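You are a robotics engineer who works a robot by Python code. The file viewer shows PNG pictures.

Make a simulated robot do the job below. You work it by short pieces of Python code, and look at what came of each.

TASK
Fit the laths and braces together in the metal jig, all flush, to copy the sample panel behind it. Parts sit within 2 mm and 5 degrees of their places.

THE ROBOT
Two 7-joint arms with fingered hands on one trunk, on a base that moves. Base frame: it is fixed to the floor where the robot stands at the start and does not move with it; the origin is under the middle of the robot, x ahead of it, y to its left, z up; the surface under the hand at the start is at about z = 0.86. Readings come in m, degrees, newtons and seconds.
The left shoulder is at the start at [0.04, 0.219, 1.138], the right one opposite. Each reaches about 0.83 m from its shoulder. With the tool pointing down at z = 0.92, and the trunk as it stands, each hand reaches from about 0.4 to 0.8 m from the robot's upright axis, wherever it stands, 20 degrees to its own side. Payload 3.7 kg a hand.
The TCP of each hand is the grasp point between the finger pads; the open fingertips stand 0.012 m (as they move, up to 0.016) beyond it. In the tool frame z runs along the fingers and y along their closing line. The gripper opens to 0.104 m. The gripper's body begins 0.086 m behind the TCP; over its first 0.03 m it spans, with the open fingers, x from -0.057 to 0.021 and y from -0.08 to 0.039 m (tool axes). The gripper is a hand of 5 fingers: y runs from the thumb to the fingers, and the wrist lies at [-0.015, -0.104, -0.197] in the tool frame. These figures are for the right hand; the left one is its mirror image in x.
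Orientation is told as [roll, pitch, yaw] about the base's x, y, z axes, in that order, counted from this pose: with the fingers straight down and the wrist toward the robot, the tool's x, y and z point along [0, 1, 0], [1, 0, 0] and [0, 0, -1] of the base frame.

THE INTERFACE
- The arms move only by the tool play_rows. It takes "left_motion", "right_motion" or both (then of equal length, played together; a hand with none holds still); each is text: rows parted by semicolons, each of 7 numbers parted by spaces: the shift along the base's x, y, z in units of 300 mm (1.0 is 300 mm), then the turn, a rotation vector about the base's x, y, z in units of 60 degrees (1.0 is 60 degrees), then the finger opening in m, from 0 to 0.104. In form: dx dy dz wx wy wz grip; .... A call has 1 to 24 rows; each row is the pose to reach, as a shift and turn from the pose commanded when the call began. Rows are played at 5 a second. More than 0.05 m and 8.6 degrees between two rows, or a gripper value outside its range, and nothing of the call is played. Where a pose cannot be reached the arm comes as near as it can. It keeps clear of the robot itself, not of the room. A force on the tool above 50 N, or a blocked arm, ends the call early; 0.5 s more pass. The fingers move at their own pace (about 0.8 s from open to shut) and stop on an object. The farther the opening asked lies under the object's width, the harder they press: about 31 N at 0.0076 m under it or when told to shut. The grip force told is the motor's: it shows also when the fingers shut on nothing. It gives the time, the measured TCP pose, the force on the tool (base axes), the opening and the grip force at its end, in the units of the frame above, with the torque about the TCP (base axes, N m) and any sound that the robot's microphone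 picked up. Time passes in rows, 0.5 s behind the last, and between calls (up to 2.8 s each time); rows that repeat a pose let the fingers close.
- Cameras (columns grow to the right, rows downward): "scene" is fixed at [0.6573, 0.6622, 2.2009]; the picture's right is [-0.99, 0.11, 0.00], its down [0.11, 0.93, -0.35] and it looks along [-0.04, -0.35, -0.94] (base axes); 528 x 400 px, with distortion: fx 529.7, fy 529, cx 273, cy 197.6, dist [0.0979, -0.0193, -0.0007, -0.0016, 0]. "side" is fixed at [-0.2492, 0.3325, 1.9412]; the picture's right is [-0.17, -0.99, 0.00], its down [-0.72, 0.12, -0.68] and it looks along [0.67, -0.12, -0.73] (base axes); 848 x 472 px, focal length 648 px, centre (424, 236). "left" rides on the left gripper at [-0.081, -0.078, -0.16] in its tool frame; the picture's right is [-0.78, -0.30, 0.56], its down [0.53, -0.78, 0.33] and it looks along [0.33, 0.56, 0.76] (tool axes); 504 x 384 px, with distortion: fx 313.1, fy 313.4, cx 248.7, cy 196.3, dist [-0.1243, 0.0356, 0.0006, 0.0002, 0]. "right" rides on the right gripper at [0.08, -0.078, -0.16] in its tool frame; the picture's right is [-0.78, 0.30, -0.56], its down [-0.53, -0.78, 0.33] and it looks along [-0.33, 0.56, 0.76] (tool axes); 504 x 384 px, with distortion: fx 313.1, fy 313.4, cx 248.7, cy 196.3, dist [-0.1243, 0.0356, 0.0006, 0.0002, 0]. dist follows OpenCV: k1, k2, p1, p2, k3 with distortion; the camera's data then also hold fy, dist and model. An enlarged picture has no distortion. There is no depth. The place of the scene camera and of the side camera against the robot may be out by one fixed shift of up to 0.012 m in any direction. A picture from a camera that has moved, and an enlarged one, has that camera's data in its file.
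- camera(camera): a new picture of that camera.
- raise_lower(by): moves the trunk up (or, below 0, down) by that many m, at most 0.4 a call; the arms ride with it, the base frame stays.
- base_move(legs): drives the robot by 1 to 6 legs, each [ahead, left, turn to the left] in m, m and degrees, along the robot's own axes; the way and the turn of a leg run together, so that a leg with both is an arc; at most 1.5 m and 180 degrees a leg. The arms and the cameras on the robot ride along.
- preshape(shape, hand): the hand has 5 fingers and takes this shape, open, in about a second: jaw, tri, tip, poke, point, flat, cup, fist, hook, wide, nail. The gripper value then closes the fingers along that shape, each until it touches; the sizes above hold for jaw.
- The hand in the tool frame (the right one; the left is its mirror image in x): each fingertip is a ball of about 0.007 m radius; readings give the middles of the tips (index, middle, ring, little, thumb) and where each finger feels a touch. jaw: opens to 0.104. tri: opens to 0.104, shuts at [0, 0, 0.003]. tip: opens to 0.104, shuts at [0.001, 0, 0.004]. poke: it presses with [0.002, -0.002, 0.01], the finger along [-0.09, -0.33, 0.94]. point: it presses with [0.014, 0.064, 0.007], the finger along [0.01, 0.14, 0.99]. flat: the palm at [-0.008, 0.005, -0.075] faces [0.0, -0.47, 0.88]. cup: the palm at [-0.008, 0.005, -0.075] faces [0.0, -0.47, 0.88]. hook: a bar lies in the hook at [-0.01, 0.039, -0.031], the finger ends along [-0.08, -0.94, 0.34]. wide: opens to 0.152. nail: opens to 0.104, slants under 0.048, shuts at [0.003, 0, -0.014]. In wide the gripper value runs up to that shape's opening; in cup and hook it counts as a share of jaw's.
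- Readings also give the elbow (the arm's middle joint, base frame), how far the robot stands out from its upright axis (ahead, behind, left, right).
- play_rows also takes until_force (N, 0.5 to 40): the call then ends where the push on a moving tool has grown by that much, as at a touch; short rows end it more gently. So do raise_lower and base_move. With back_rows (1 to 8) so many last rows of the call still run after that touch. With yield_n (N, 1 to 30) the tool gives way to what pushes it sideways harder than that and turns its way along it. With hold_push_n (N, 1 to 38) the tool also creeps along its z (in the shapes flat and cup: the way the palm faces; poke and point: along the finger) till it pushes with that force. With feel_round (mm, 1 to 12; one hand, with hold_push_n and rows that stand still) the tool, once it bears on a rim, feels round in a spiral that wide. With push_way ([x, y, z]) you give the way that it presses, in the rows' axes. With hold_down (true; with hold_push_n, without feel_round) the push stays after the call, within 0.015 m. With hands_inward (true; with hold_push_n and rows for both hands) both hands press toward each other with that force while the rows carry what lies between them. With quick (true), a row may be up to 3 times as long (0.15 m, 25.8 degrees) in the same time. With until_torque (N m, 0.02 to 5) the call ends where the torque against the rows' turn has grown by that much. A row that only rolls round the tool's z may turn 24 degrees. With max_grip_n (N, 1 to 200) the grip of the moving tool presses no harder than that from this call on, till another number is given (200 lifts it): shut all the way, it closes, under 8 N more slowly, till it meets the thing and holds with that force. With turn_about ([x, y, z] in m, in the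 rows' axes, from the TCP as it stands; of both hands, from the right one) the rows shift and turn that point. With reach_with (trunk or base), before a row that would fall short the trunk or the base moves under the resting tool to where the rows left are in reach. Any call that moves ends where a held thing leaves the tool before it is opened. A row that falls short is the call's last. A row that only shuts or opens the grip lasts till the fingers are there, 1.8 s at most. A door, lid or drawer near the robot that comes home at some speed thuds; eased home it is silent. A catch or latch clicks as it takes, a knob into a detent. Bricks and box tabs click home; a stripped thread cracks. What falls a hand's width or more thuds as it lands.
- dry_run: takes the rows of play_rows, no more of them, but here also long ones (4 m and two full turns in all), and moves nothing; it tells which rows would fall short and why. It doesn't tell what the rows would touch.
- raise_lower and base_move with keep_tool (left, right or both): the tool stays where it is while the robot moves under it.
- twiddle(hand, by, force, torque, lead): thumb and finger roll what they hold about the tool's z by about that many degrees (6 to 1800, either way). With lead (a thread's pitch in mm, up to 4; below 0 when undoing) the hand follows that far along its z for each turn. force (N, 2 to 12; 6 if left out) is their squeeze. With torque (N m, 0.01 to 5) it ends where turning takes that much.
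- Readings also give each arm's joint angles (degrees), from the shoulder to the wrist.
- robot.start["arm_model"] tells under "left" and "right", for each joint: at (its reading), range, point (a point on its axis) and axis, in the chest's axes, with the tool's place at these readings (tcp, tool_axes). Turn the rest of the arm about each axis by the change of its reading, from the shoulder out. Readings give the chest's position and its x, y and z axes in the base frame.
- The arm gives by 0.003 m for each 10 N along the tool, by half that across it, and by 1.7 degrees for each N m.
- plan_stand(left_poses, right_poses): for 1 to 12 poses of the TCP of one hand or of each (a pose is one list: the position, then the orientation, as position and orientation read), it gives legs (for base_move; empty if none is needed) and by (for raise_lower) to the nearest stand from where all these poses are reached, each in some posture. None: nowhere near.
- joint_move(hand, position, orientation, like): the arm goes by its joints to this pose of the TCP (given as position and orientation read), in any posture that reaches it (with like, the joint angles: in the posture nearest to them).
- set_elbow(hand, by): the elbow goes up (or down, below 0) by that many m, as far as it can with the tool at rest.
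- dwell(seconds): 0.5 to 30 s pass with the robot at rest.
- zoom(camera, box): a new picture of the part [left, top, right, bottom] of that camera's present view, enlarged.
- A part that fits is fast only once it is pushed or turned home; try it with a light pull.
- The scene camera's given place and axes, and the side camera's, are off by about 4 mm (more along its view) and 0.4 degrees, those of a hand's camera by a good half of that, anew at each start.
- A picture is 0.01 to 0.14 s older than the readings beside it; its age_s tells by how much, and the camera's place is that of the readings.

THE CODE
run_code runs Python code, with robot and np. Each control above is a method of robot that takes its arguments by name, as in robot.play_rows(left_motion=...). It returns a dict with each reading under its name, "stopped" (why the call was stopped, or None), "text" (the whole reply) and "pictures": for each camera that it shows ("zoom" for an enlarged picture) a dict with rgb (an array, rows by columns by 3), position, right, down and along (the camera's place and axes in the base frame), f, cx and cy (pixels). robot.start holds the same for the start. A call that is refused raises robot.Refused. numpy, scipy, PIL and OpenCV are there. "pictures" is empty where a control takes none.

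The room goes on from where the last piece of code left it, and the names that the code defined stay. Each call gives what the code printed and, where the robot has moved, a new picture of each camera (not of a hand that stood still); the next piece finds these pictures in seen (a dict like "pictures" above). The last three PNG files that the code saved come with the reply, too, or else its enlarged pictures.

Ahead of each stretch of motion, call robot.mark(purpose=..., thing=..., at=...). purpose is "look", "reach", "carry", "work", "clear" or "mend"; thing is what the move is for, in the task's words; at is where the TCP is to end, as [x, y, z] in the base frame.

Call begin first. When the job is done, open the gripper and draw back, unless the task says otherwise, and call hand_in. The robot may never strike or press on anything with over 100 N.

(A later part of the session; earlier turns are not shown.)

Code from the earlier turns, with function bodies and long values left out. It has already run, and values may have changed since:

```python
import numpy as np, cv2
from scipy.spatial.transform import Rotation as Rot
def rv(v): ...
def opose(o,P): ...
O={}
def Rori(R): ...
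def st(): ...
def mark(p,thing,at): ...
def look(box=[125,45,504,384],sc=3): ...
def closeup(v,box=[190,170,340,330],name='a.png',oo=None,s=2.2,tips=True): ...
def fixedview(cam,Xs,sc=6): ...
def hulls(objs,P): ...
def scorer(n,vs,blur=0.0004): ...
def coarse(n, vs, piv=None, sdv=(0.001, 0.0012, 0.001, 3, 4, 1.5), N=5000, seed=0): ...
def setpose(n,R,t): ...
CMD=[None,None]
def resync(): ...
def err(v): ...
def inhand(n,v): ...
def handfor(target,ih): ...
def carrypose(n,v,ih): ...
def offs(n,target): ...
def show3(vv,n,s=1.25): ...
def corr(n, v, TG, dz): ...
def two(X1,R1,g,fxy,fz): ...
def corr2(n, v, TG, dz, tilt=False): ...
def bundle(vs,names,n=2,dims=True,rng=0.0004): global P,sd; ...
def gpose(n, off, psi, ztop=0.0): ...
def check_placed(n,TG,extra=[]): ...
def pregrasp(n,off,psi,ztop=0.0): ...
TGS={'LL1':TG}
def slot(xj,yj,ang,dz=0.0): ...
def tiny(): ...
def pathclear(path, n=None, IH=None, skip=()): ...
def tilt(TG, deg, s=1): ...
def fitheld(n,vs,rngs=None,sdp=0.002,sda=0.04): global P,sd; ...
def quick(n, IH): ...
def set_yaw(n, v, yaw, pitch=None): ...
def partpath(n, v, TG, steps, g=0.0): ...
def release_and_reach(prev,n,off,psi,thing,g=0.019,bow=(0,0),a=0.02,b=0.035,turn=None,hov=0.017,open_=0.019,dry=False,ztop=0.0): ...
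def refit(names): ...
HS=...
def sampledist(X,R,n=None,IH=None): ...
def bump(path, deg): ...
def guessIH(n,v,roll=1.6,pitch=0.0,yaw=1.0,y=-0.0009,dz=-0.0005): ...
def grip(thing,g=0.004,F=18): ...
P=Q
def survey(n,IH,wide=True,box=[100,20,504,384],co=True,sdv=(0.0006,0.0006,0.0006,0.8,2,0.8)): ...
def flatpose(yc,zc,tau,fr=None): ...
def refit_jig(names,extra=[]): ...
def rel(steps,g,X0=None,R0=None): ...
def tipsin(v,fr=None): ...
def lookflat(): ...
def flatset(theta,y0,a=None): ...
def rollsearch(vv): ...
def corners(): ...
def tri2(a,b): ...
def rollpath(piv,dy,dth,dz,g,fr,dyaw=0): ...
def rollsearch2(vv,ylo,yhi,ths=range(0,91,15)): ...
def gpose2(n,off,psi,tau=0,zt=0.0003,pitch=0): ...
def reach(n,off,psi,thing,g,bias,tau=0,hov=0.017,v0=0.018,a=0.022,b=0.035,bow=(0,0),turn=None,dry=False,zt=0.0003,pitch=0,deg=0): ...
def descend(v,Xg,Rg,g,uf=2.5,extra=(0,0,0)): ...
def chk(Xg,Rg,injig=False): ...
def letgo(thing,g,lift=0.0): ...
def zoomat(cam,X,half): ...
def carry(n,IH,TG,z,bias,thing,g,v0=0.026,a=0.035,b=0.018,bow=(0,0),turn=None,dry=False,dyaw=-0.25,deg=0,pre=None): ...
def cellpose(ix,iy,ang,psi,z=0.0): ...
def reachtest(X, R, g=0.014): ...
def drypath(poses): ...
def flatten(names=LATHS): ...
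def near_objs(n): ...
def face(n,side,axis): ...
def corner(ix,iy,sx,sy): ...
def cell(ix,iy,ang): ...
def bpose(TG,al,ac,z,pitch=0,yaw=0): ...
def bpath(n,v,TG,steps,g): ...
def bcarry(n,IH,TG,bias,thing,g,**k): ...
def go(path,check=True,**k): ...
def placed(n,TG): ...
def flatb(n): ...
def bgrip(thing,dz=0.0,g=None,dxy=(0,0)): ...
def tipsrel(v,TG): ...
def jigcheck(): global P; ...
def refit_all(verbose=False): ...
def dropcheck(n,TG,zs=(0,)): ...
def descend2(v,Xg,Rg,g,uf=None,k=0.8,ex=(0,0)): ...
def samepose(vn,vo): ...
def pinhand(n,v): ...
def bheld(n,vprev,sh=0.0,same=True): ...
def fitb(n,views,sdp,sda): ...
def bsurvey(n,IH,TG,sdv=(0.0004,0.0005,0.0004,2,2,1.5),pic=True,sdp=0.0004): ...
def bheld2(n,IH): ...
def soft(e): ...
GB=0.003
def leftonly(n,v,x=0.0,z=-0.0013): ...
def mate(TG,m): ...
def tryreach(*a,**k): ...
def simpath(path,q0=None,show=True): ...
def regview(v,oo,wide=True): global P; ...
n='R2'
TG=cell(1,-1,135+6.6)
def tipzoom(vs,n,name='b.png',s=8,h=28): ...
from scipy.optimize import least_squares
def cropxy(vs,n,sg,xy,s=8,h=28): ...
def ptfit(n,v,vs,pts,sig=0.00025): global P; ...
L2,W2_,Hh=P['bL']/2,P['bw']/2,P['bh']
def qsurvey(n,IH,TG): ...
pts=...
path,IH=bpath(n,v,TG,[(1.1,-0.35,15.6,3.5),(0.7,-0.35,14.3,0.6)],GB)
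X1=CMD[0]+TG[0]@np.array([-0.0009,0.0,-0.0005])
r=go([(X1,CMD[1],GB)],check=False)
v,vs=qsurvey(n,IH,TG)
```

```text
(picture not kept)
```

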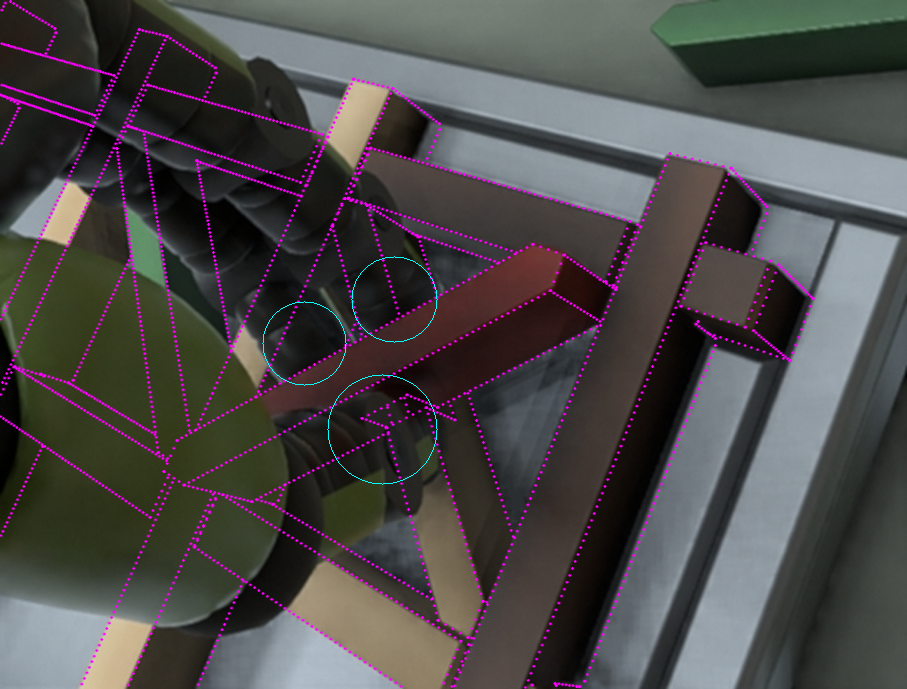

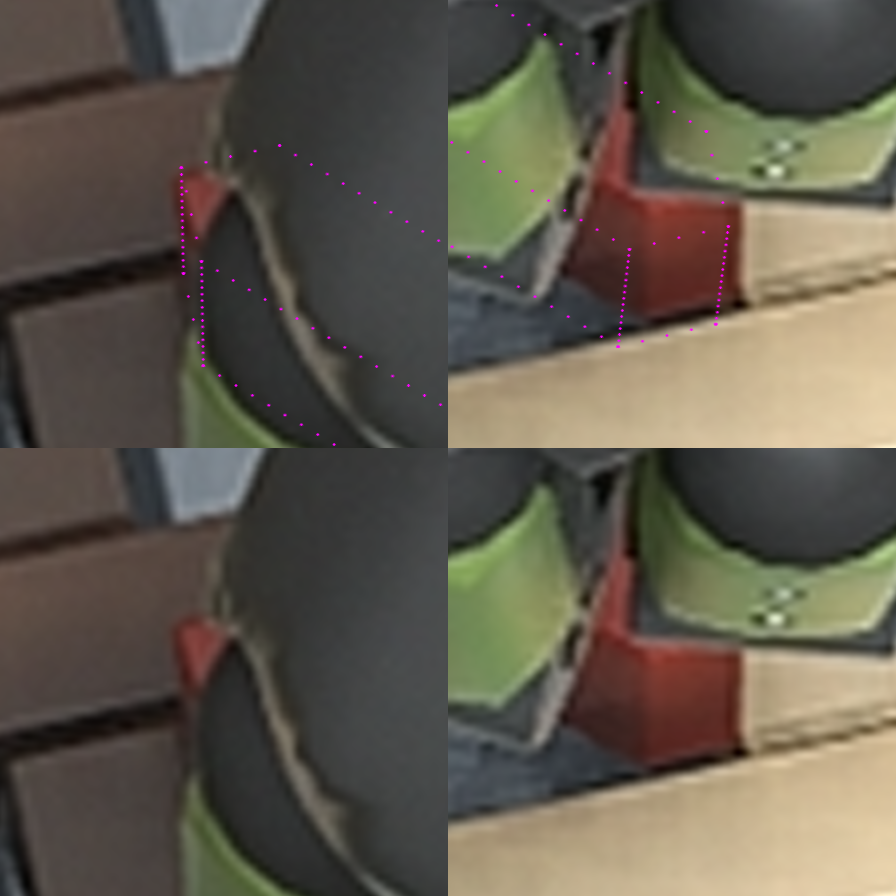

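```python
letgo('red brace',0.015,0.0007); placed(n,TG)
v=look([100,20,504,384]); regview(v,near_objs(n)); err(v); tiny()
closeup(v,[230,190,350,300],'a.png',[O[n],O['W3']],2.2,tips=False)
vs=fixedview('scene',[TG[1]+[0,0,0.01]]); tipzoom(vs,n)
```

```text
t 276.9 stop None pos [0.6064, 0.2267, 0.9165] [0.5, -3.9, 55.0] F [-0.5, 0.7, -0.3] w 0.0148 grip 0.1 q [-26.7, 123.4, 1.6, 117.3, 63.2, -67.5, 121.1] chest [0.1016, -0.1558, 1.1311]
reg (557, 0.076) left392 [-2.44  0.07 -1.11] [ 0.039  0.108 -0.053]
true-cmd mm [ 0.39  2.08 -0.13] deg [-0.09 -0.21 -0.08]
at 277 s; pictures: scene, left, side, t.png, a.png, b.png
```

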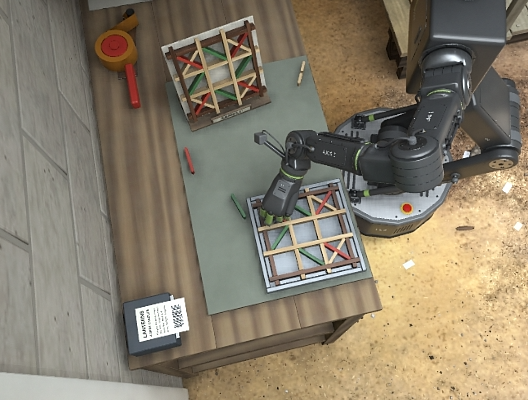

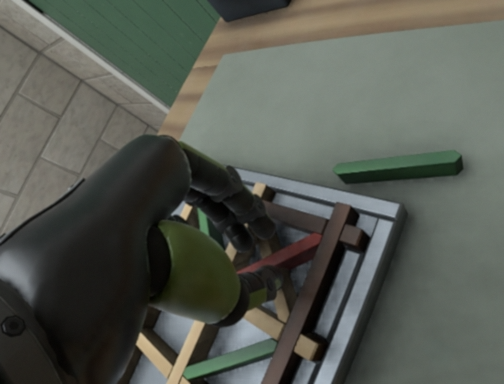

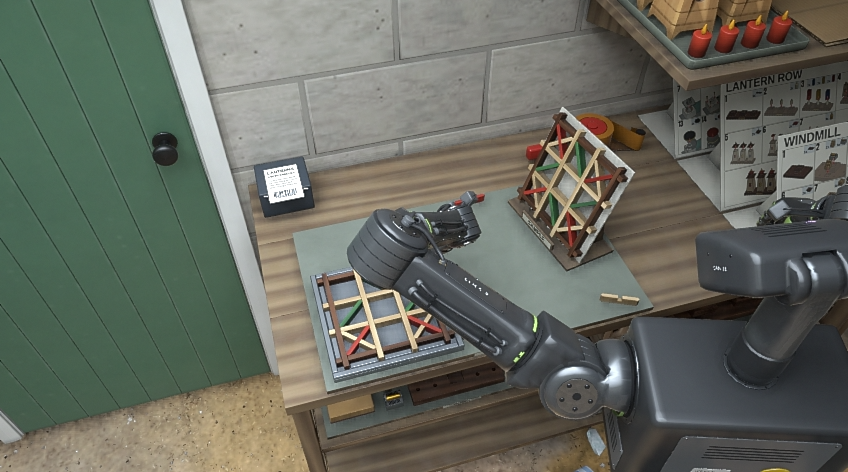

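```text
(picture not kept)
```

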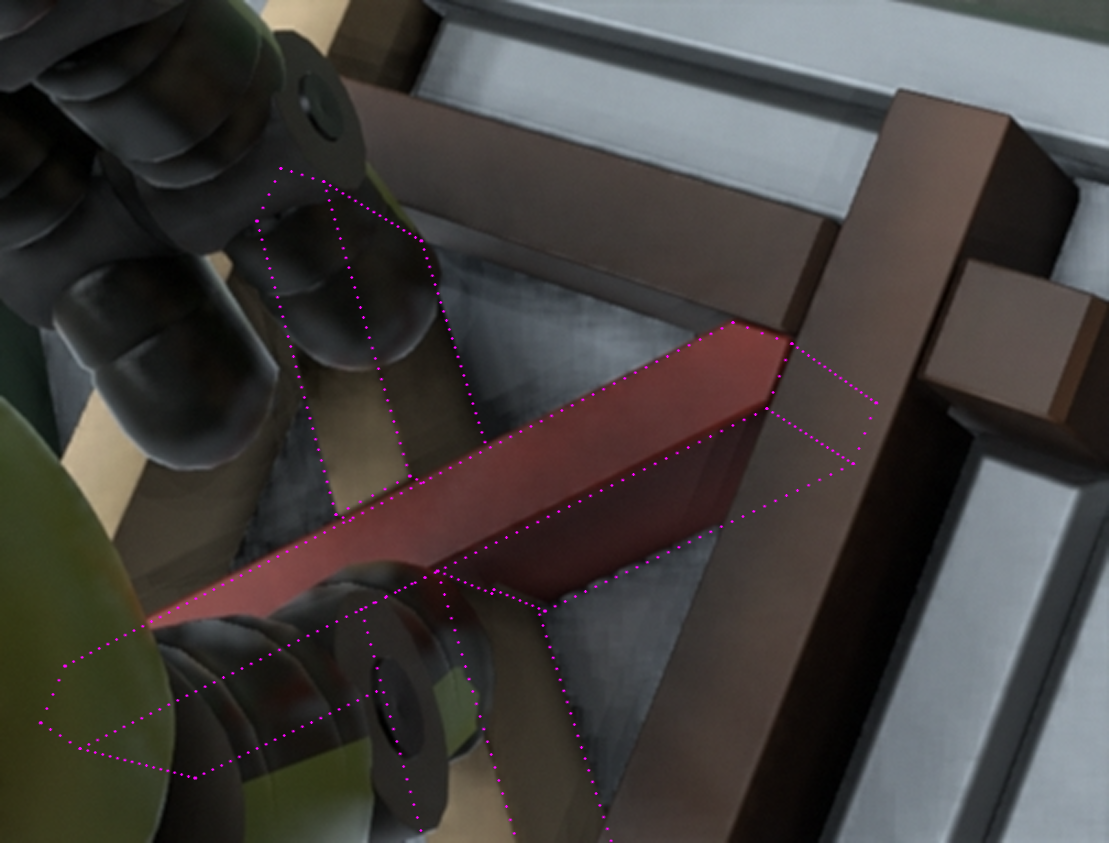

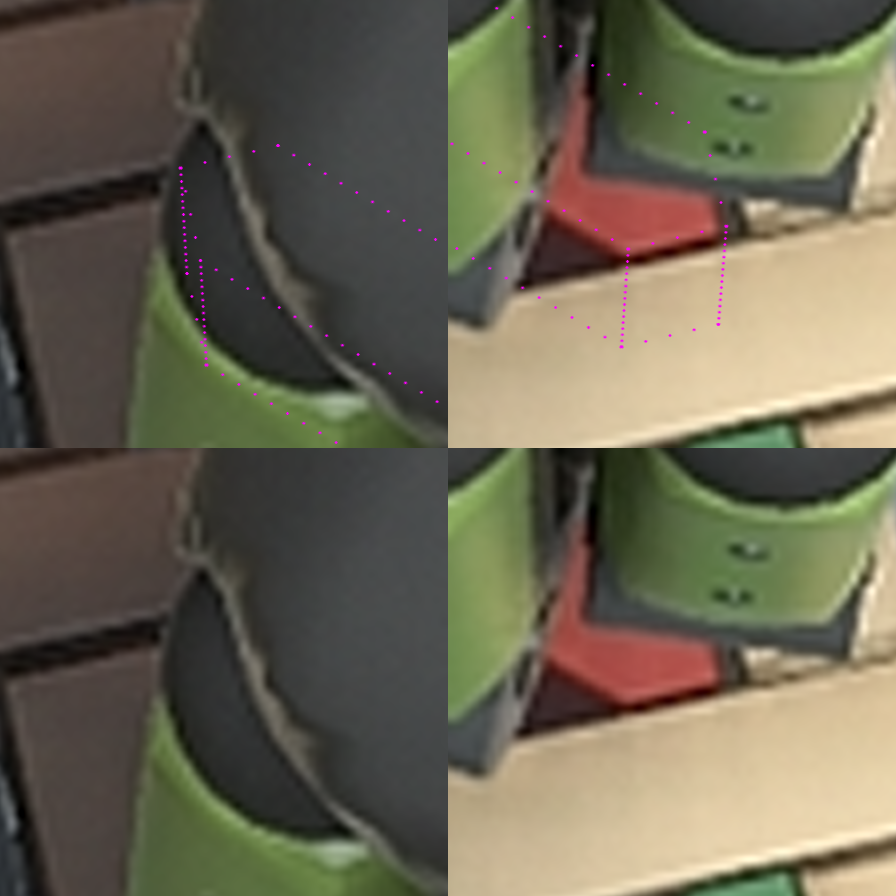

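```python
for bow,deg in [((0,0),0),((0.02,0),0),((0,0),-15),((0,0),15),((0.02,0),-20),((-0.02,0),0),((0.0,0),-30)]:
    p,res,cl=tryreach('W4',0.0175,-19,'light brace',0.018,(0.5,-0.3,0.5),tau=-3,v0=0.007,a=0.025,b=0.025,hov=0.016,zt=-0.0003,bow=bow,deg=deg)
    print(bow,deg,len(p),res,min(sampledist(X,R) for X,R,g in p))
tiny()
```

```text
(0, 0) 0 14 left hand would fall short: row 12, 13, 14 (row 12: joint 1, 2 at its end (1 is at the shoulder); short by 0.011 m and 1.0 degrees; another posture of the arm reaches the 44
(0.02, 0) 0 14 left hand would fall short: row 12, 13, 14 (row 12: joint 1, 2 at its end (1 is at the shoulder); short by 0.011 m and 1.0 degrees; another posture of the arm reaches the 37
(0, 0) -15 14 left hand would fall short: row 12, 13, 14 (row 12: joint 1, 2 at its end (1 is at the shoulder); short by 0.004 m and 0.0 degrees; another posture of the arm reaches the 44
(0, 0) 15 14 left hand would fall short: row 12, 13, 14 (row 12: joint 1, 2 at its end (1 is at the shoulder); short by 0.027 m and 7.0 degrees; another posture of the arm reaches the 43
(0.02, 0) -20 14 left hand would fall short: row 13, 14 (row 13: joint 1, 2 at its end (1 is at the shoulder); short by 0.02 m and 0.0 degrees; another posture of the arm reaches the last 36
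(-0.02, 0) 0 14 left hand would fall short: row 8, 9, 12, 13, 14 (row 8: joint 4 at its end (1 is at the shoulder); short by 0.031 m and 5.0 degrees; another posture of the arm reaches t 49
(0.0, 0) -30 14 left hand would fall short: row 13, 14 (row 13: joint 1, 2 at its end (1 is at the shoulder); short by 0.018 m and 1.0 degrees; another posture of the arm reaches the las 43
at 277 s; pictures: scene, side, t.png
```

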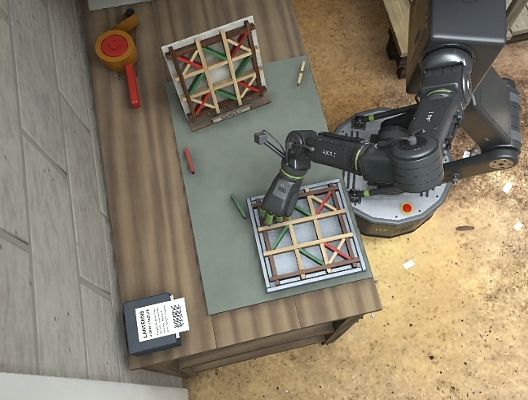

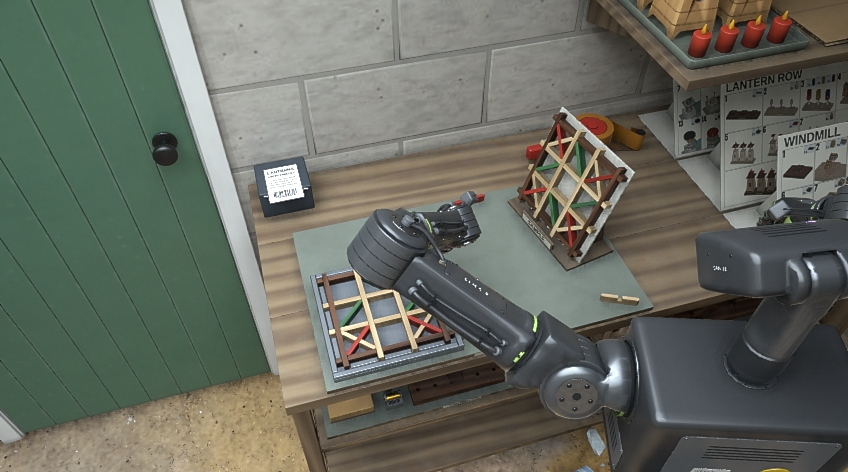

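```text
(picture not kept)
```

```python
AM=robot.start['arm_model']['left']
def fk(q,s=None):
    s=s or S0
    R=np.eye(3); t=np.zeros(3); pts=[]
    for i in range(7):
        a=np.array(AM['axis'][i]); a=a/np.linalg.norm(a); p=np.array(AM['point'][i]); Ri=rv(a*np.radians(q[i]-AM['at'][i]))
        pts.append(R@p+t); t=R@(p-Ri@p)+t; R=R@Ri
    C=np.array(s['chest axes']).T; c=np.array(s['chest position'])
    return C@(R@np.array(AM['tcp'])+t)+c, C@R@np.array(AM['tool_axes']).T, [C@p+c for p in pts]
S0=st(); print([k for k in S0.keys()])
q0=np.array(S0['left_joint angles']); X,R,pts=fk(q0); print(X,CMD[0],np.round(Rori(R),1),pts[3],S0['left_elbow'])
lo,hi=np.array(AM['range']).T
def iks(X,R,N=150,seed=0):
    rg=np.random.default_rng(seed); out=[]
    for k in range(N):
        qs=rg.uniform(lo,hi)
        f=lambda q:np.concatenate([(fk(q)[0]-X)*1000,np.degrees(Rot.from_matrix(fk(q)[1]@R.T).as_rotvec())*3])
        s_=least_squares(f,qs,bounds=(lo,hi),max_nfev=40)
        if s_.cost<0.05: out.append(s_.x)
    return out
Xw,Rw=gpose2('W4',0.0175,-19,-3,0); sols=iks(Xw,Rw,80)
for q in sorted(sols,key=lambda q:fk(q)[2][3][2]): print(np.round(q),np.round(fk(q)[2][3],2))
```

```text
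['stopped', 'text', 'time_s', 'left_position', 'left_orientation', 'left_wrist_force', 'left_ft_torque', 'left_width', 'left_finger_force', 'left_shape', 'left_fingertips', 'left_joint angles', 'left_elbow', 'right_position', 'right_orientation', 'right_wrist_force', 'right_ft_torque', 'right_width', 'right_finger_force', 'right_shape', 'right_fingertips', 'right_joint angles', 'right_elbow', "left joints allow a turn about the tool's z of", 'trunk travel left (down, up)', 'robot x, y, heading', 'stands out', 'chest position', 'chest axes', 'pictures']
[0.6067 0.2248 0.9169] [0.6065 0.2252 0.916 ] [ 0.3 -3.8 55. ] [0.3418 0.2838 1.2793] [0.3427, 0.2873, 1.2794]
[  15.   -7.  -29.  136.  -15. -114.   12.] [ 0.27 -0.02  0.83]
[  13.  -10.  -28.  136.  163.  113. -171.] [ 0.26 -0.03  0.83]
[  13.  -10.  -27.  136.  162.  113. -171.] [ 0.26 -0.03  0.83]
[  16.   -6.  -30.  136.  -14. -114.   14.] [ 0.28 -0.01  0.83]
[  16.   -5.  -30.  136.  -14. -115.   15.] [ 0.28 -0.01  0.83]
[  16.   -4.  -30.  136.  -13. -115.   16.] [ 0.28 -0.01  0.83]
[   7.  -22.  -22.  136.  -27. -108.   -5.] [ 0.21 -0.09  0.85]
[  35.   19.  -48.  136.   12. -115.   51.] [0.39 0.09 0.89]
[  35.   19.  -48.  136.   13. -115.   51.] [0.39 0.09 0.89]
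[  37.   21.  -50.  136.   15. -114.   54.] [0.4 0.1 0.9]
[  43.   25.  -56.  136. -160.  112. -118.] [0.42 0.11 0.92]
[  43.   25.  -56.  136.   20. -112.   62.] [0.42 0.12 0.92]
[  49.   28.  -62.  136.   24. -109.   69.] [0.44 0.13 0.95]
[  50.   28.  -62.  136.   25. -109.   69.] [0.44 0.13 0.95]
[  61.   32.  -73.  136.   31. -104.   79.] [0.46 0.14 1.  ]
[  61.   32.  -73.  136.   31. -104.   79.] [0.46 0.14 1.  ]
[  61.   32.  -74.  136.   31. -104.   80.] [0.46 0.14 1.  ]
[  64.   33.  -77.  136.   33. -102.   82.] [0.47 0.14 1.02]
[  66.   33.  -79.  136.   34. -101.   84.] [0.47 0.14 1.03]
[ 72.  34. -84. 136.  36. -98.  88.] [0.48 0.15 1.05]
[ 73.  34. -85. 136.  36. -98.  89.] [0.48 0.15 1.05]
[ 73.  34. -85. 136.  36. -98.  89.] [0.48 0.15 1.05]
[ 85.  34. -97. 136.  40. -91.  97.] [0.49 0.14 1.11]
[  91.   33. -103.  136. -138.   88.  -79.] [0.49 0.14 1.13]
[  92.   33. -103.  136. -138.   87.  -78.] [0.49 0.14 1.13]
[  98.   31. -110.  136.   44.  -83.  107.] [0.49 0.13 1.17]
[  99.   31. -111.  136.   44.  -83.  107.] [0.49 0.13 1.17]
[ 100.   31. -111.  136. -136.   82.  -73.] [0.49 0.13 1.17]
[ 101.   30. -113.  136.   44.  -81.  109.] [0.49 0.12 1.18]
[ 102.   30. -114.  136.   44.  -80.  110.] [0.49 0.12 1.19]
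[ 111.   26. -123.  136. -134.   73.  -64.] [0.49 0.1  1.23]
[ 114.   24. -126.  136.   46.  -70.  119.] [0.48 0.09 1.24]
[ 117.   22. -129.  136.   46.  -68.  122.] [0.48 0.09 1.26]
[ 118.   21. -129.  136. -134.   68.  -58.] [0.48 0.08 1.26]
[ 125.   15. -136.  136. -134.   61.  -51.] [0.46 0.06 1.3 ]
[ 133.    6. -144.  136. -136.   51.  -39.] [0.43 0.01 1.34]
at 277 s; pictures: none, as the robot has not moved
```

```python
p=reach('G2',0.0,23,'green brace',0.017,(1.2,0.3,-0.5),tau=-3,v0=0.006,a=0.022,b=0.028,hov=0.016,zt=-0.0002,dry=True); tiny()
```

```text
8 rows
clear W3:3 W3:12 R2:17 LD2:18 UD2:14 UD2:11 jig:11 jig:9
[0.6079 0.2246 0.9265] [ 0.6 -3.7 54.6] 0.015
[0.6189 0.22   0.9329] [ 0.5 -3.6 50.6] 0.015
[0.6353 0.2131 0.9351] [ 0.4 -3.5 44.6] 0.0155
[0.6549 0.2048 0.9339] [ 0.3 -3.3 37.4] 0.0162
[0.6721 0.1976 0.93  ] [ 0.2 -3.2 31.1] 0.0168
[0.685  0.1922 0.9241] [ 0.1 -3.1 26.4] 0.017
[0.6936 0.1886 0.9156] [ 0.  -3.  23.3] 0.017
[0.6952 0.1879 0.9074] [-0.  -3.  22.7] 0.017
every row is in reach
left fingertips at the last pose, as now bent (base frame): [[0.713, 0.186, 0.904], [0.706, 0.202, 0.904], [0.677, 0.208, 0.964], [0.671, 0.217, 0.971], [0.682, 0.183, 0.903]]
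at 277 s; pictures: scene, side, t.png
```

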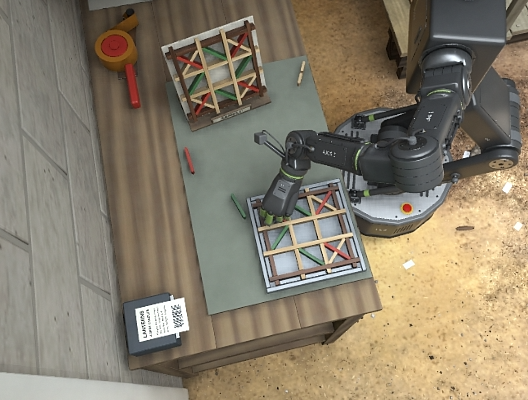

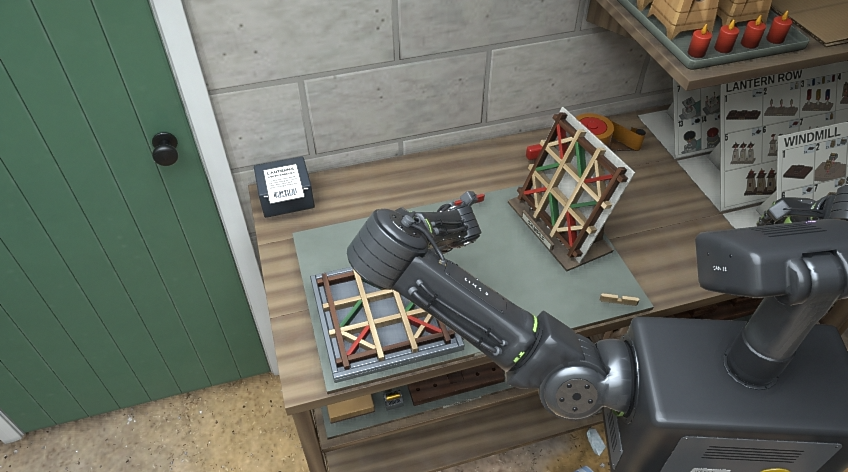

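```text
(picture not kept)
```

```python
print(P['jo'],P['jh'])
Rj,tj=opose(O['jig'],P)
for off in (0,-0.004,-0.008):
  for g in (0.017,0.015):
    X,R=gpose2('G2',off,23,-3,-0.0002); hg=g/2
    th=X+R@np.array([0,-hg-0.0075,0.003]); l=(th-tj)@Rj
    pts=X+HS[:,:3]@R.T; lj=(pts-tj)@Rj
    d=np.linalg.norm(np.maximum(np.abs(lj-[0,0,P['jh']/2])-[P['jo'],P['jo'],P['jh']/2],0),axis=1)-HS[:,3]
    print(off,g,'thumb in jig frame',np.round(l*1000,1),'gap',round((l[0]-P['jo']-0.0085)*1000,1),'hand spheres',round(d.min()*1000,1))
print(np.round(HS,3))
```

```text
0.12784286161060138 0.005912619434225003
0 0.017 thumb in jig frame [ 137.5 -117.1    1.3] gap 1.2 hand spheres -4.3
0 0.015 thumb in jig frame [ 138.5 -116.9    1.3] gap 2.1 hand spheres -4.3
-0.004 0.017 thumb in jig frame [ 138.6 -121.     1.3] gap 2.3 hand spheres -3.2
-0.004 0.015 thumb in jig frame [ 139.6 -120.7    1.3] gap 3.3 hand spheres -3.2
-0.008 0.017 thumb in jig frame [ 139.8 -124.8    1.3] gap 3.4 hand spheres -2.1
-0.008 0.015 thumb in jig frame [ 140.7 -124.5    1.3] gap 4.4 hand spheres -2.1
[[-0.012  0.033 -0.05   0.014]
 [ 0.01   0.033 -0.05   0.014]
 [ 0.03   0.03  -0.06   0.014]
 [ 0.047  0.025 -0.07   0.014]
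 [-0.009  0.025 -0.02   0.01 ]
 [ 0.009  0.025 -0.02   0.01 ]
 [-0.009  0.017  0.004  0.008]
 [ 0.009  0.017  0.004  0.008]
 [-0.01   0.024 -0.1    0.018]
 [ 0.043  0.022 -0.1    0.018]
 [ 0.015 -0.03  -0.13   0.045]
 [ 0.    -0.05  -0.07   0.025]
 [ 0.    -0.02   0.     0.01 ]
 [ 0.015 -0.104 -0.197  0.06 ]
 [-0.085 -0.085 -0.17   0.028]]
at 277 s; pictures: none, as the robot has not moved
```

```python
n='G2'
Xg,Rg=reach(n,-0.007,23,'green brace',0.0155,(1.5,0.3,-0.5),tau=-2.5,v0=0.006,a=0.022,b=0.028,hov=0.016,zt=0.0)
refit_all()
for m in ['G4','W2','W1','W3','G3','R4','G1','R1','R2']: flatb(m)
v=chk(Xg,Rg,True); T=tipsrel(v,opose(O[n],P))
```

```text
8 rows
clear W3:3 W3:12 R2:18 LD2:18 UD2:15 jig:20 jig:13 :99
t 279.0 stop None pos [0.6976, 0.1815, 0.9084] [0.0, -2.1, 22.5] F [0.9, 1.0, -0.7] w 0.0148 grip 0.2 q [-38.4, 125.8, 10.0, 102.4, 63.3, -41.7, 91.4] chest [0.1021, -0.1558, 1.1309]
G4 ends (along,across,up) mm [-1.39  0.44  0.13] [-1.4  -0.55  0.21] roll,pitch,yaw [ 0.28 -0.06 -0.73]
W2 ends (along,across,up) mm [-0.86  0.57 -0.06] [-0.86  1.19 -0.14] roll,pitch,yaw [0.28 0.06 0.46]
W1 ends (along,across,up) mm [-0.03 -0.33  0.13] [-0.04  0.51  0.07] roll,pitch,yaw [-0.17  0.04  0.62]
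W3 ends (along,across,up) mm [ 0.1   0.47 -0.16] [0.1  0.65 0.1 ] roll,pitch,yaw [ 0.05 -0.19  0.13]
G3 ends (along,across,up) mm [-0.18  0.59 -0.56] [-0.19 -0.58 -0.44] roll,pitch,yaw [-0.09 -0.09 -0.86]
R4 ends (along,across,up) mm [ 0.34  0.04 -0.16] [ 0.34  0.43 -0.29] roll,pitch,yaw [-0.18  0.1   0.29]
G1 ends (along,across,up) mm [0.3  0.46 0.16] [ 0.3  -0.09  0.23] roll,pitch,yaw [-0.49 -0.05 -0.41]
R1 ends (along,across,up) mm [ 0.11 -0.25  0.14] [ 0.11 -0.28  0.17] roll,pitch,yaw [-0.32 -0.02 -0.02]
R2 ends (along,across,up) mm [ 0.23 -0.26  0.01] [ 0.23 -0.71  0.19] roll,pitch,yaw [-0.22 -0.14 -0.33]
lath end heights {'LD1': [-0.1, -0.1], 'LL2': [-0.3, -0.3], 'LL1': [-0.2, -0.5], 'LD2': [-0.1, -0.5], 'UL1': [-0.3, -0.2], 'UD1': [-0.3, -0.2], 'UL2': [-0.5, -0.1], 'UD2': [-0.2, -0.2]}
reg (395, 0.065) left396 [-0.15  1.   -1.12] [-0.016  0.032  0.003]
true-cmd mm [ 1.12  0.75 -0.07] deg [-0.05  0.21 -0.3 ]
hand - wanted, tool axes mm [  0.57   0.54 -16.42] deg [0.22 0.01 0.6 ]
index, middle, thumb in the slot frame [[-16.5, -16.4, 29.5], [1.9, -16.0, 30.9], [-6.8, 14.2, 30.7]]
at 279 s; pictures: scene, left, side, t.png
```

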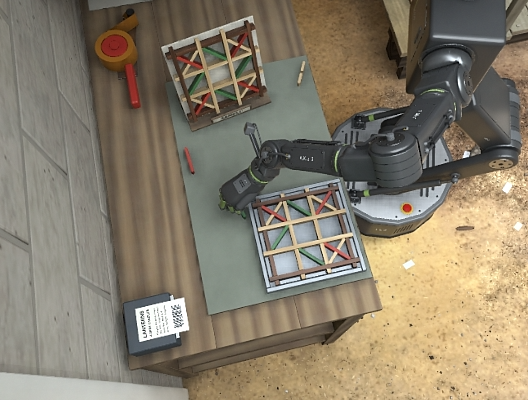

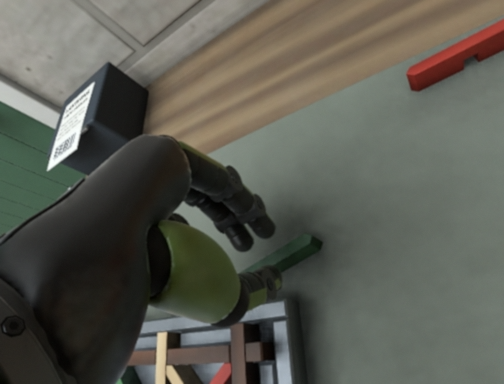

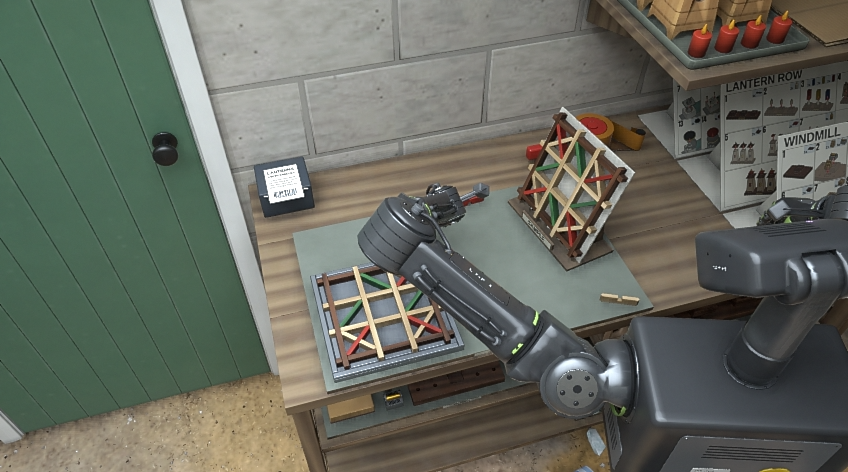

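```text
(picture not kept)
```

```python
mark('reach','green brace',Xg); descend2(v,Xg,Rg,0.0155,uf=2.5,ex=(0.7,0.6))
v=chk(Xg,Rg,True); T=tipsrel(v,opose(O[n],P)); closeup(v,[200,190,370,340],'a.png',[O[n],O['jig']],1.6)
```

```text
t 280.2 stop None pos [0.6987, 0.182, 0.8893] [-0.1, -2.5, 22.9] F [0.6, 0.0, -0.3] w 0.0148 grip 0.0 q [-41.8, 125.2, 11.1, 102.2, 59.1, -41.4, 95.6] chest [0.102, -0.1558, 1.1309]
reg (332, 0.059) left397 [-1.49  0.57  0.24] [-0.022 -0.006  0.066]
true-cmd mm [ 0.13  1.27 -0.77] deg [-0.19 -0.04 -0.34]
hand - wanted, tool axes mm [1.14 0.11 1.32] deg [-0.18 -0.23  0.03]
index, middle, thumb in the slot frame [[-15.8, -16.8, 11.9], [2.6, -16.3, 13.2], [-6.4, 13.8, 12.9]]
at 280 s; pictures: scene, left, side, t.png, a.png
```

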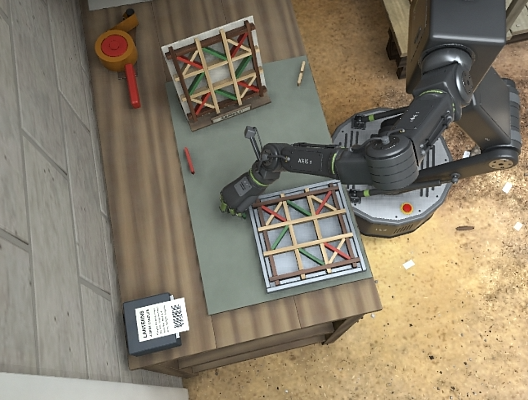

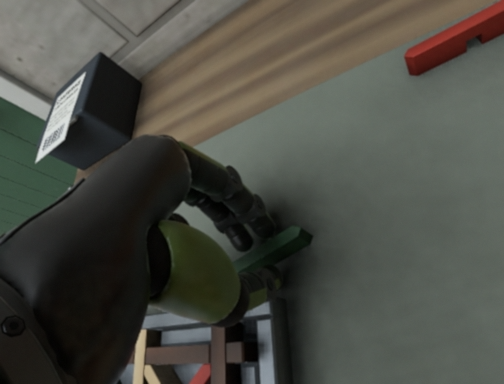

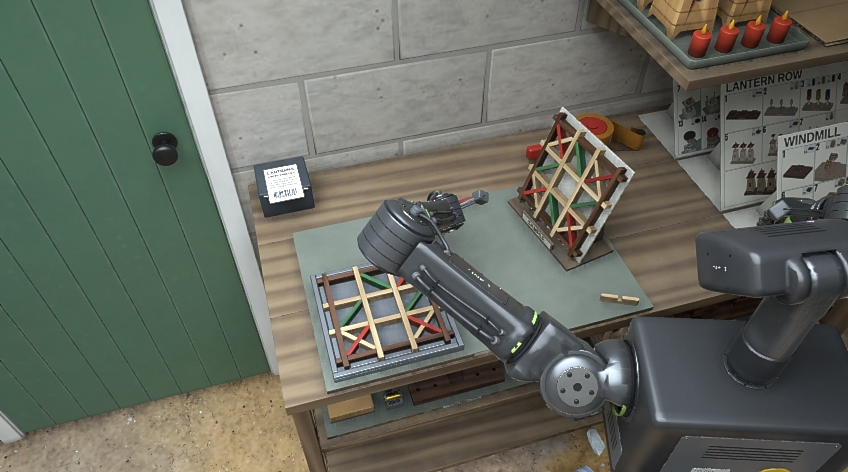

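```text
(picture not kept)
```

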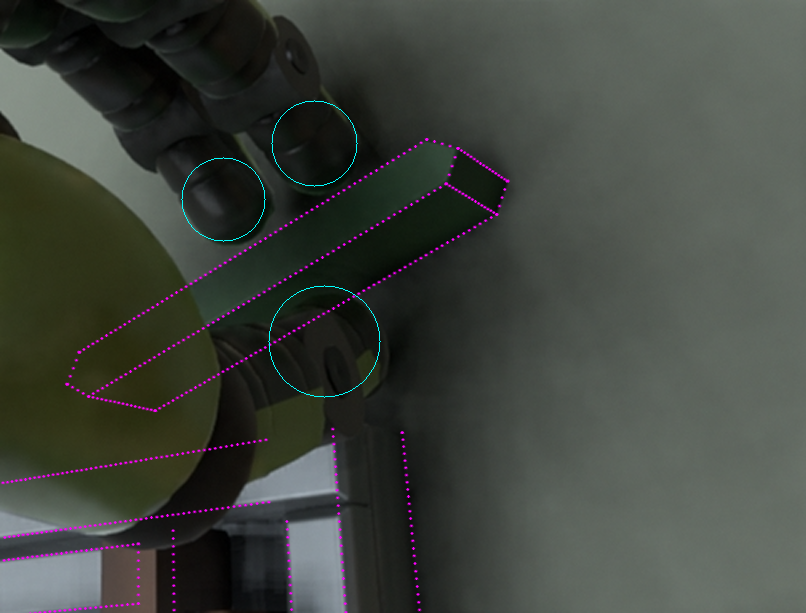

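```python
print(np.round(guessIH(n,v,roll=4,yaw=0,y=-0.0015,dz=-0.001)[1]*1000,2))
x_=guessIH(n,v,roll=4,yaw=0,y=-0.0015,dz=-0.001)[1][0]
bgrip('green brace',0.0)
v,IH=bheld(n,v,sh=x_-0.0059,same=False)
```

```text
[ 5.85 -2.34 15.07]
t 281.5 stop None pos [0.6988, 0.1819, 0.8896] [-0.2, -2.7, 23.0] F [0.6, 0.3, 0.1] w 0.0049 grip 8.9 q [-41.8, 125.2, 11.1, 102.2, 59.1, -41.4, 95.5] chest [0.102, -0.1559, 1.1309]
   | left_mean force: [0.18, -0.06, 0.05]
   | left_touch: [[-0.0093, 0.0036, 0.0029], [0.0091, 0.0039, 0.0028], -, -, [0.0, -0.0049, 0.003]]
   | right_mean force: [-0.02, -0.04, -0.09]
[[-8.8  9.   3.6]
 [ 9.1  9.3  3.4]
 [ 0.8 -9.3  2.9]]
reg (282, 0.063) left398 [-1.46  0.61  0.23] [-0.032 -0.012  0.067]
fit G2 [('left', 84, 0.086), ('scene', 42, 0.216), ('side', 58, 0.4)] sd [0.1  0.16 0.21] [0.18 0.44 0.42]
in hand: top [ 6.25 -0.67 -1.06] roll,pitch,yaw [ 3.56 -0.63 -0.27]
at 282 s; pictures: scene, left, side, t.png, a.png
```

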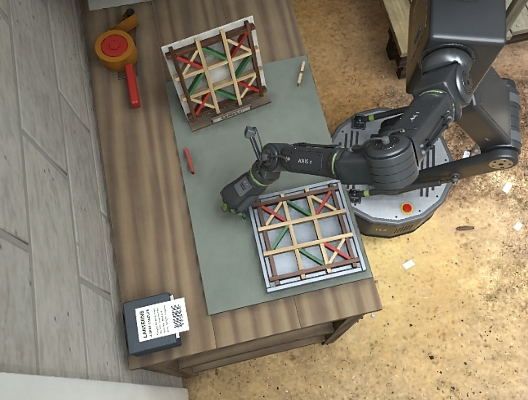

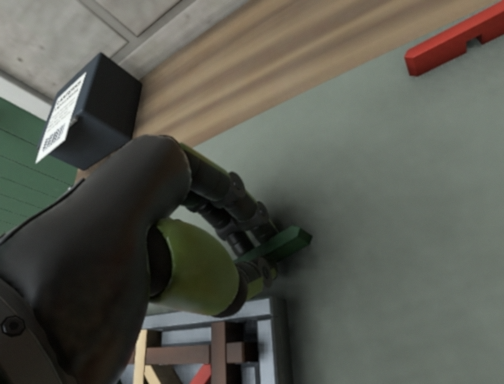

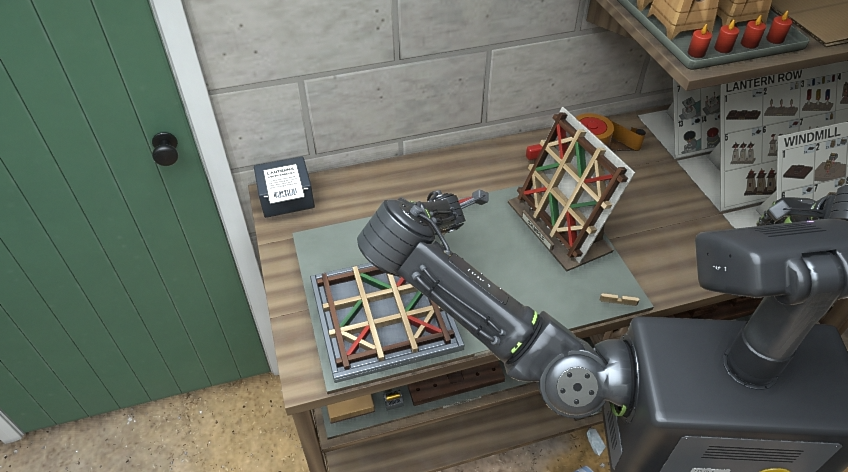

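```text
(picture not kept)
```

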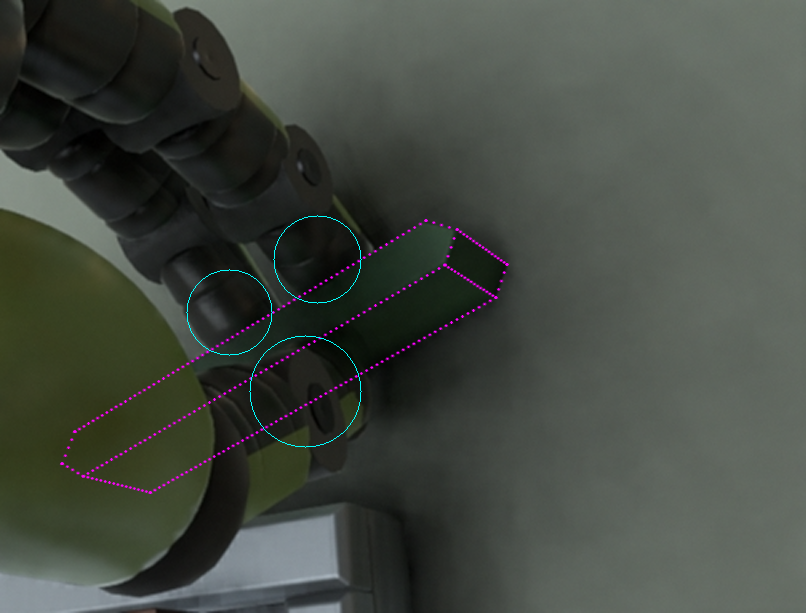

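```python
TG=cell(-1,0,45+6.6); TGS[n]=TG
T2=bpose(TG,-1.5,0,0,5)
p=carry(n,IH,T2,0.0235,(0.5,0.0,0.3),'green brace',GB,v0=0.024,a=0.035,b=0.017,dry=True); tiny()
```

```text
diagonal 79.29 play +- 0.78 centre off nominal [-0.24  0.23]
12 rows
clear :99 :99 UD2:14 UD2:14 LD2:17 UL2:19 LL1:19 LL1:19 LL2:16 LL2:12 LL2:8 LL2:2
[0.6987 0.1816 0.902 ] [-0.  -2.7 23.3]
[0.6936 0.1836 0.9228] [-0.2 -2.7 22. ]
[0.6692 0.1927 0.9322] [-0.7 -2.5 15.7]
[0.6401 0.2035 0.9369] [-1.5 -2.3  8.1]
[0.6111 0.2143 0.9394] [-2.2 -2.3  0.5]
[0.5821 0.2251 0.9406] [-2.9 -2.3 -7. ]
[0.553  0.236  0.9406] [ -3.6  -2.5 -14.6]
[0.524  0.2468 0.9396] [ -4.3  -2.7 -22.1]
[0.4984 0.2563 0.9376] [ -4.9  -3.  -28.8]
[0.4793 0.2634 0.9349] [ -5.3  -3.3 -33.7]
[0.4665 0.2682 0.9315] [ -5.6  -3.5 -37.1]
[0.4621 0.2698 0.9256] [ -5.6  -3.5 -38.2]
every row is in reach
left fingertips at the last pose, as now bent (base frame): [[0.464, 0.257, 0.923], [0.475, 0.271, 0.921], [0.473, 0.3, 0.984], [0.479, 0.311, 0.988], [0.455, 0.275, 0.922]]
at 282 s; pictures: scene, side, t.png
```

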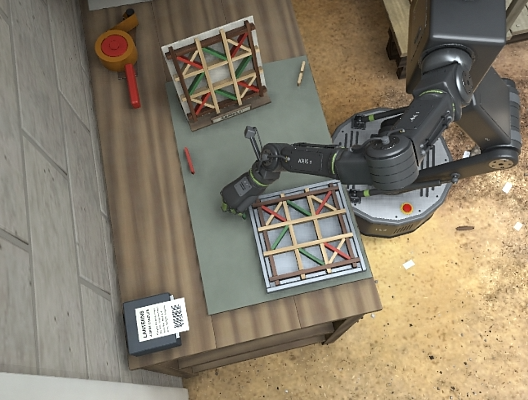

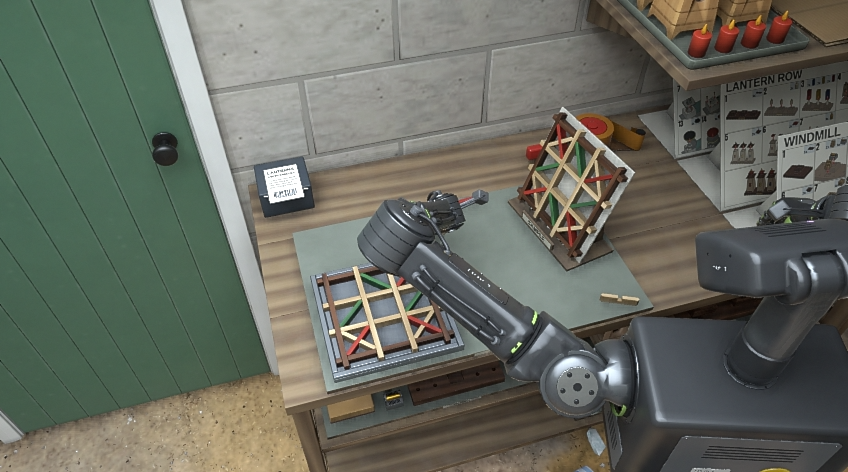

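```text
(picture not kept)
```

```python
carry(n,IH,T2,0.0235,(0.5,0.0,0.3),'green brace',GB,v0=0.024,a=0.035,b=0.017)
v,vs,vd,IH,e,w=bsurvey(n,IH,TG,sdv=(0.0006,0.0006,0.0006,2,3,1.5)); tipzoom(vs,n)
```

```text
12 rows
clear :99 :99 UD2:14 UD2:14 LD2:17 UL2:19 LL1:19 LL1:19 LL2:16 LL2:12 LL2:8 LL2:2
t 285.1 stop None pos [0.4632, 0.2715, 0.9245] [-5.9, -3.6, -38.1] F [0.3, 0.1, 0.4] w 0.0048 grip 7.3 q [64.0, 123.0, -82.5, 110.4, 137.4, -47.4, -57.2] chest [0.0987, -0.1545, 1.132]
   | left_touch: [[-0.0089, 0.0036, 0.0038], [0.0094, 0.0041, 0.0026], -, -, [0.0, -0.0039, 0.0031]]
reg (1105, 0.074) left401 [ 1.22 -0.55 -0.32] [-0.017  0.046  0.004]
true-cmd mm [ 3.33  0.8  -0.88] deg [-0.27  0.03  0.03]
fit G2 [('left', 76, 0.032), ('scene', 39, 0.152), ('side', 119, 0.059)] sd [0.13 0.07 0.2 ] [0.11 0.3  0.26]
in hand: top [ 6.56 -0.81 -0.76] roll,pitch,yaw [ 3.55 -0.44 -1.9 ]
G2 ends (along,across,up) mm [ 1.24 -0.39 25.59] [ 0.86 -2.93 18.33] roll,pitch,yaw [-0.23  5.37 -1.86]
at 285 s; pictures: scene, left, side, t.png, a.png, b.png
```

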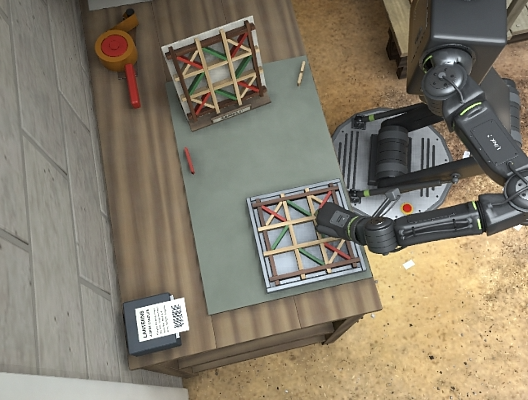

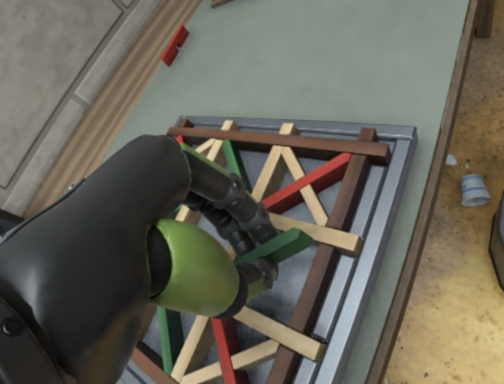

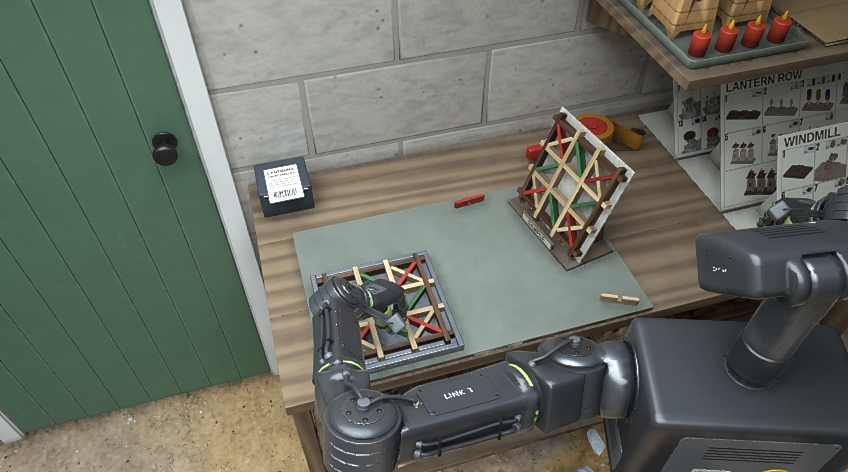

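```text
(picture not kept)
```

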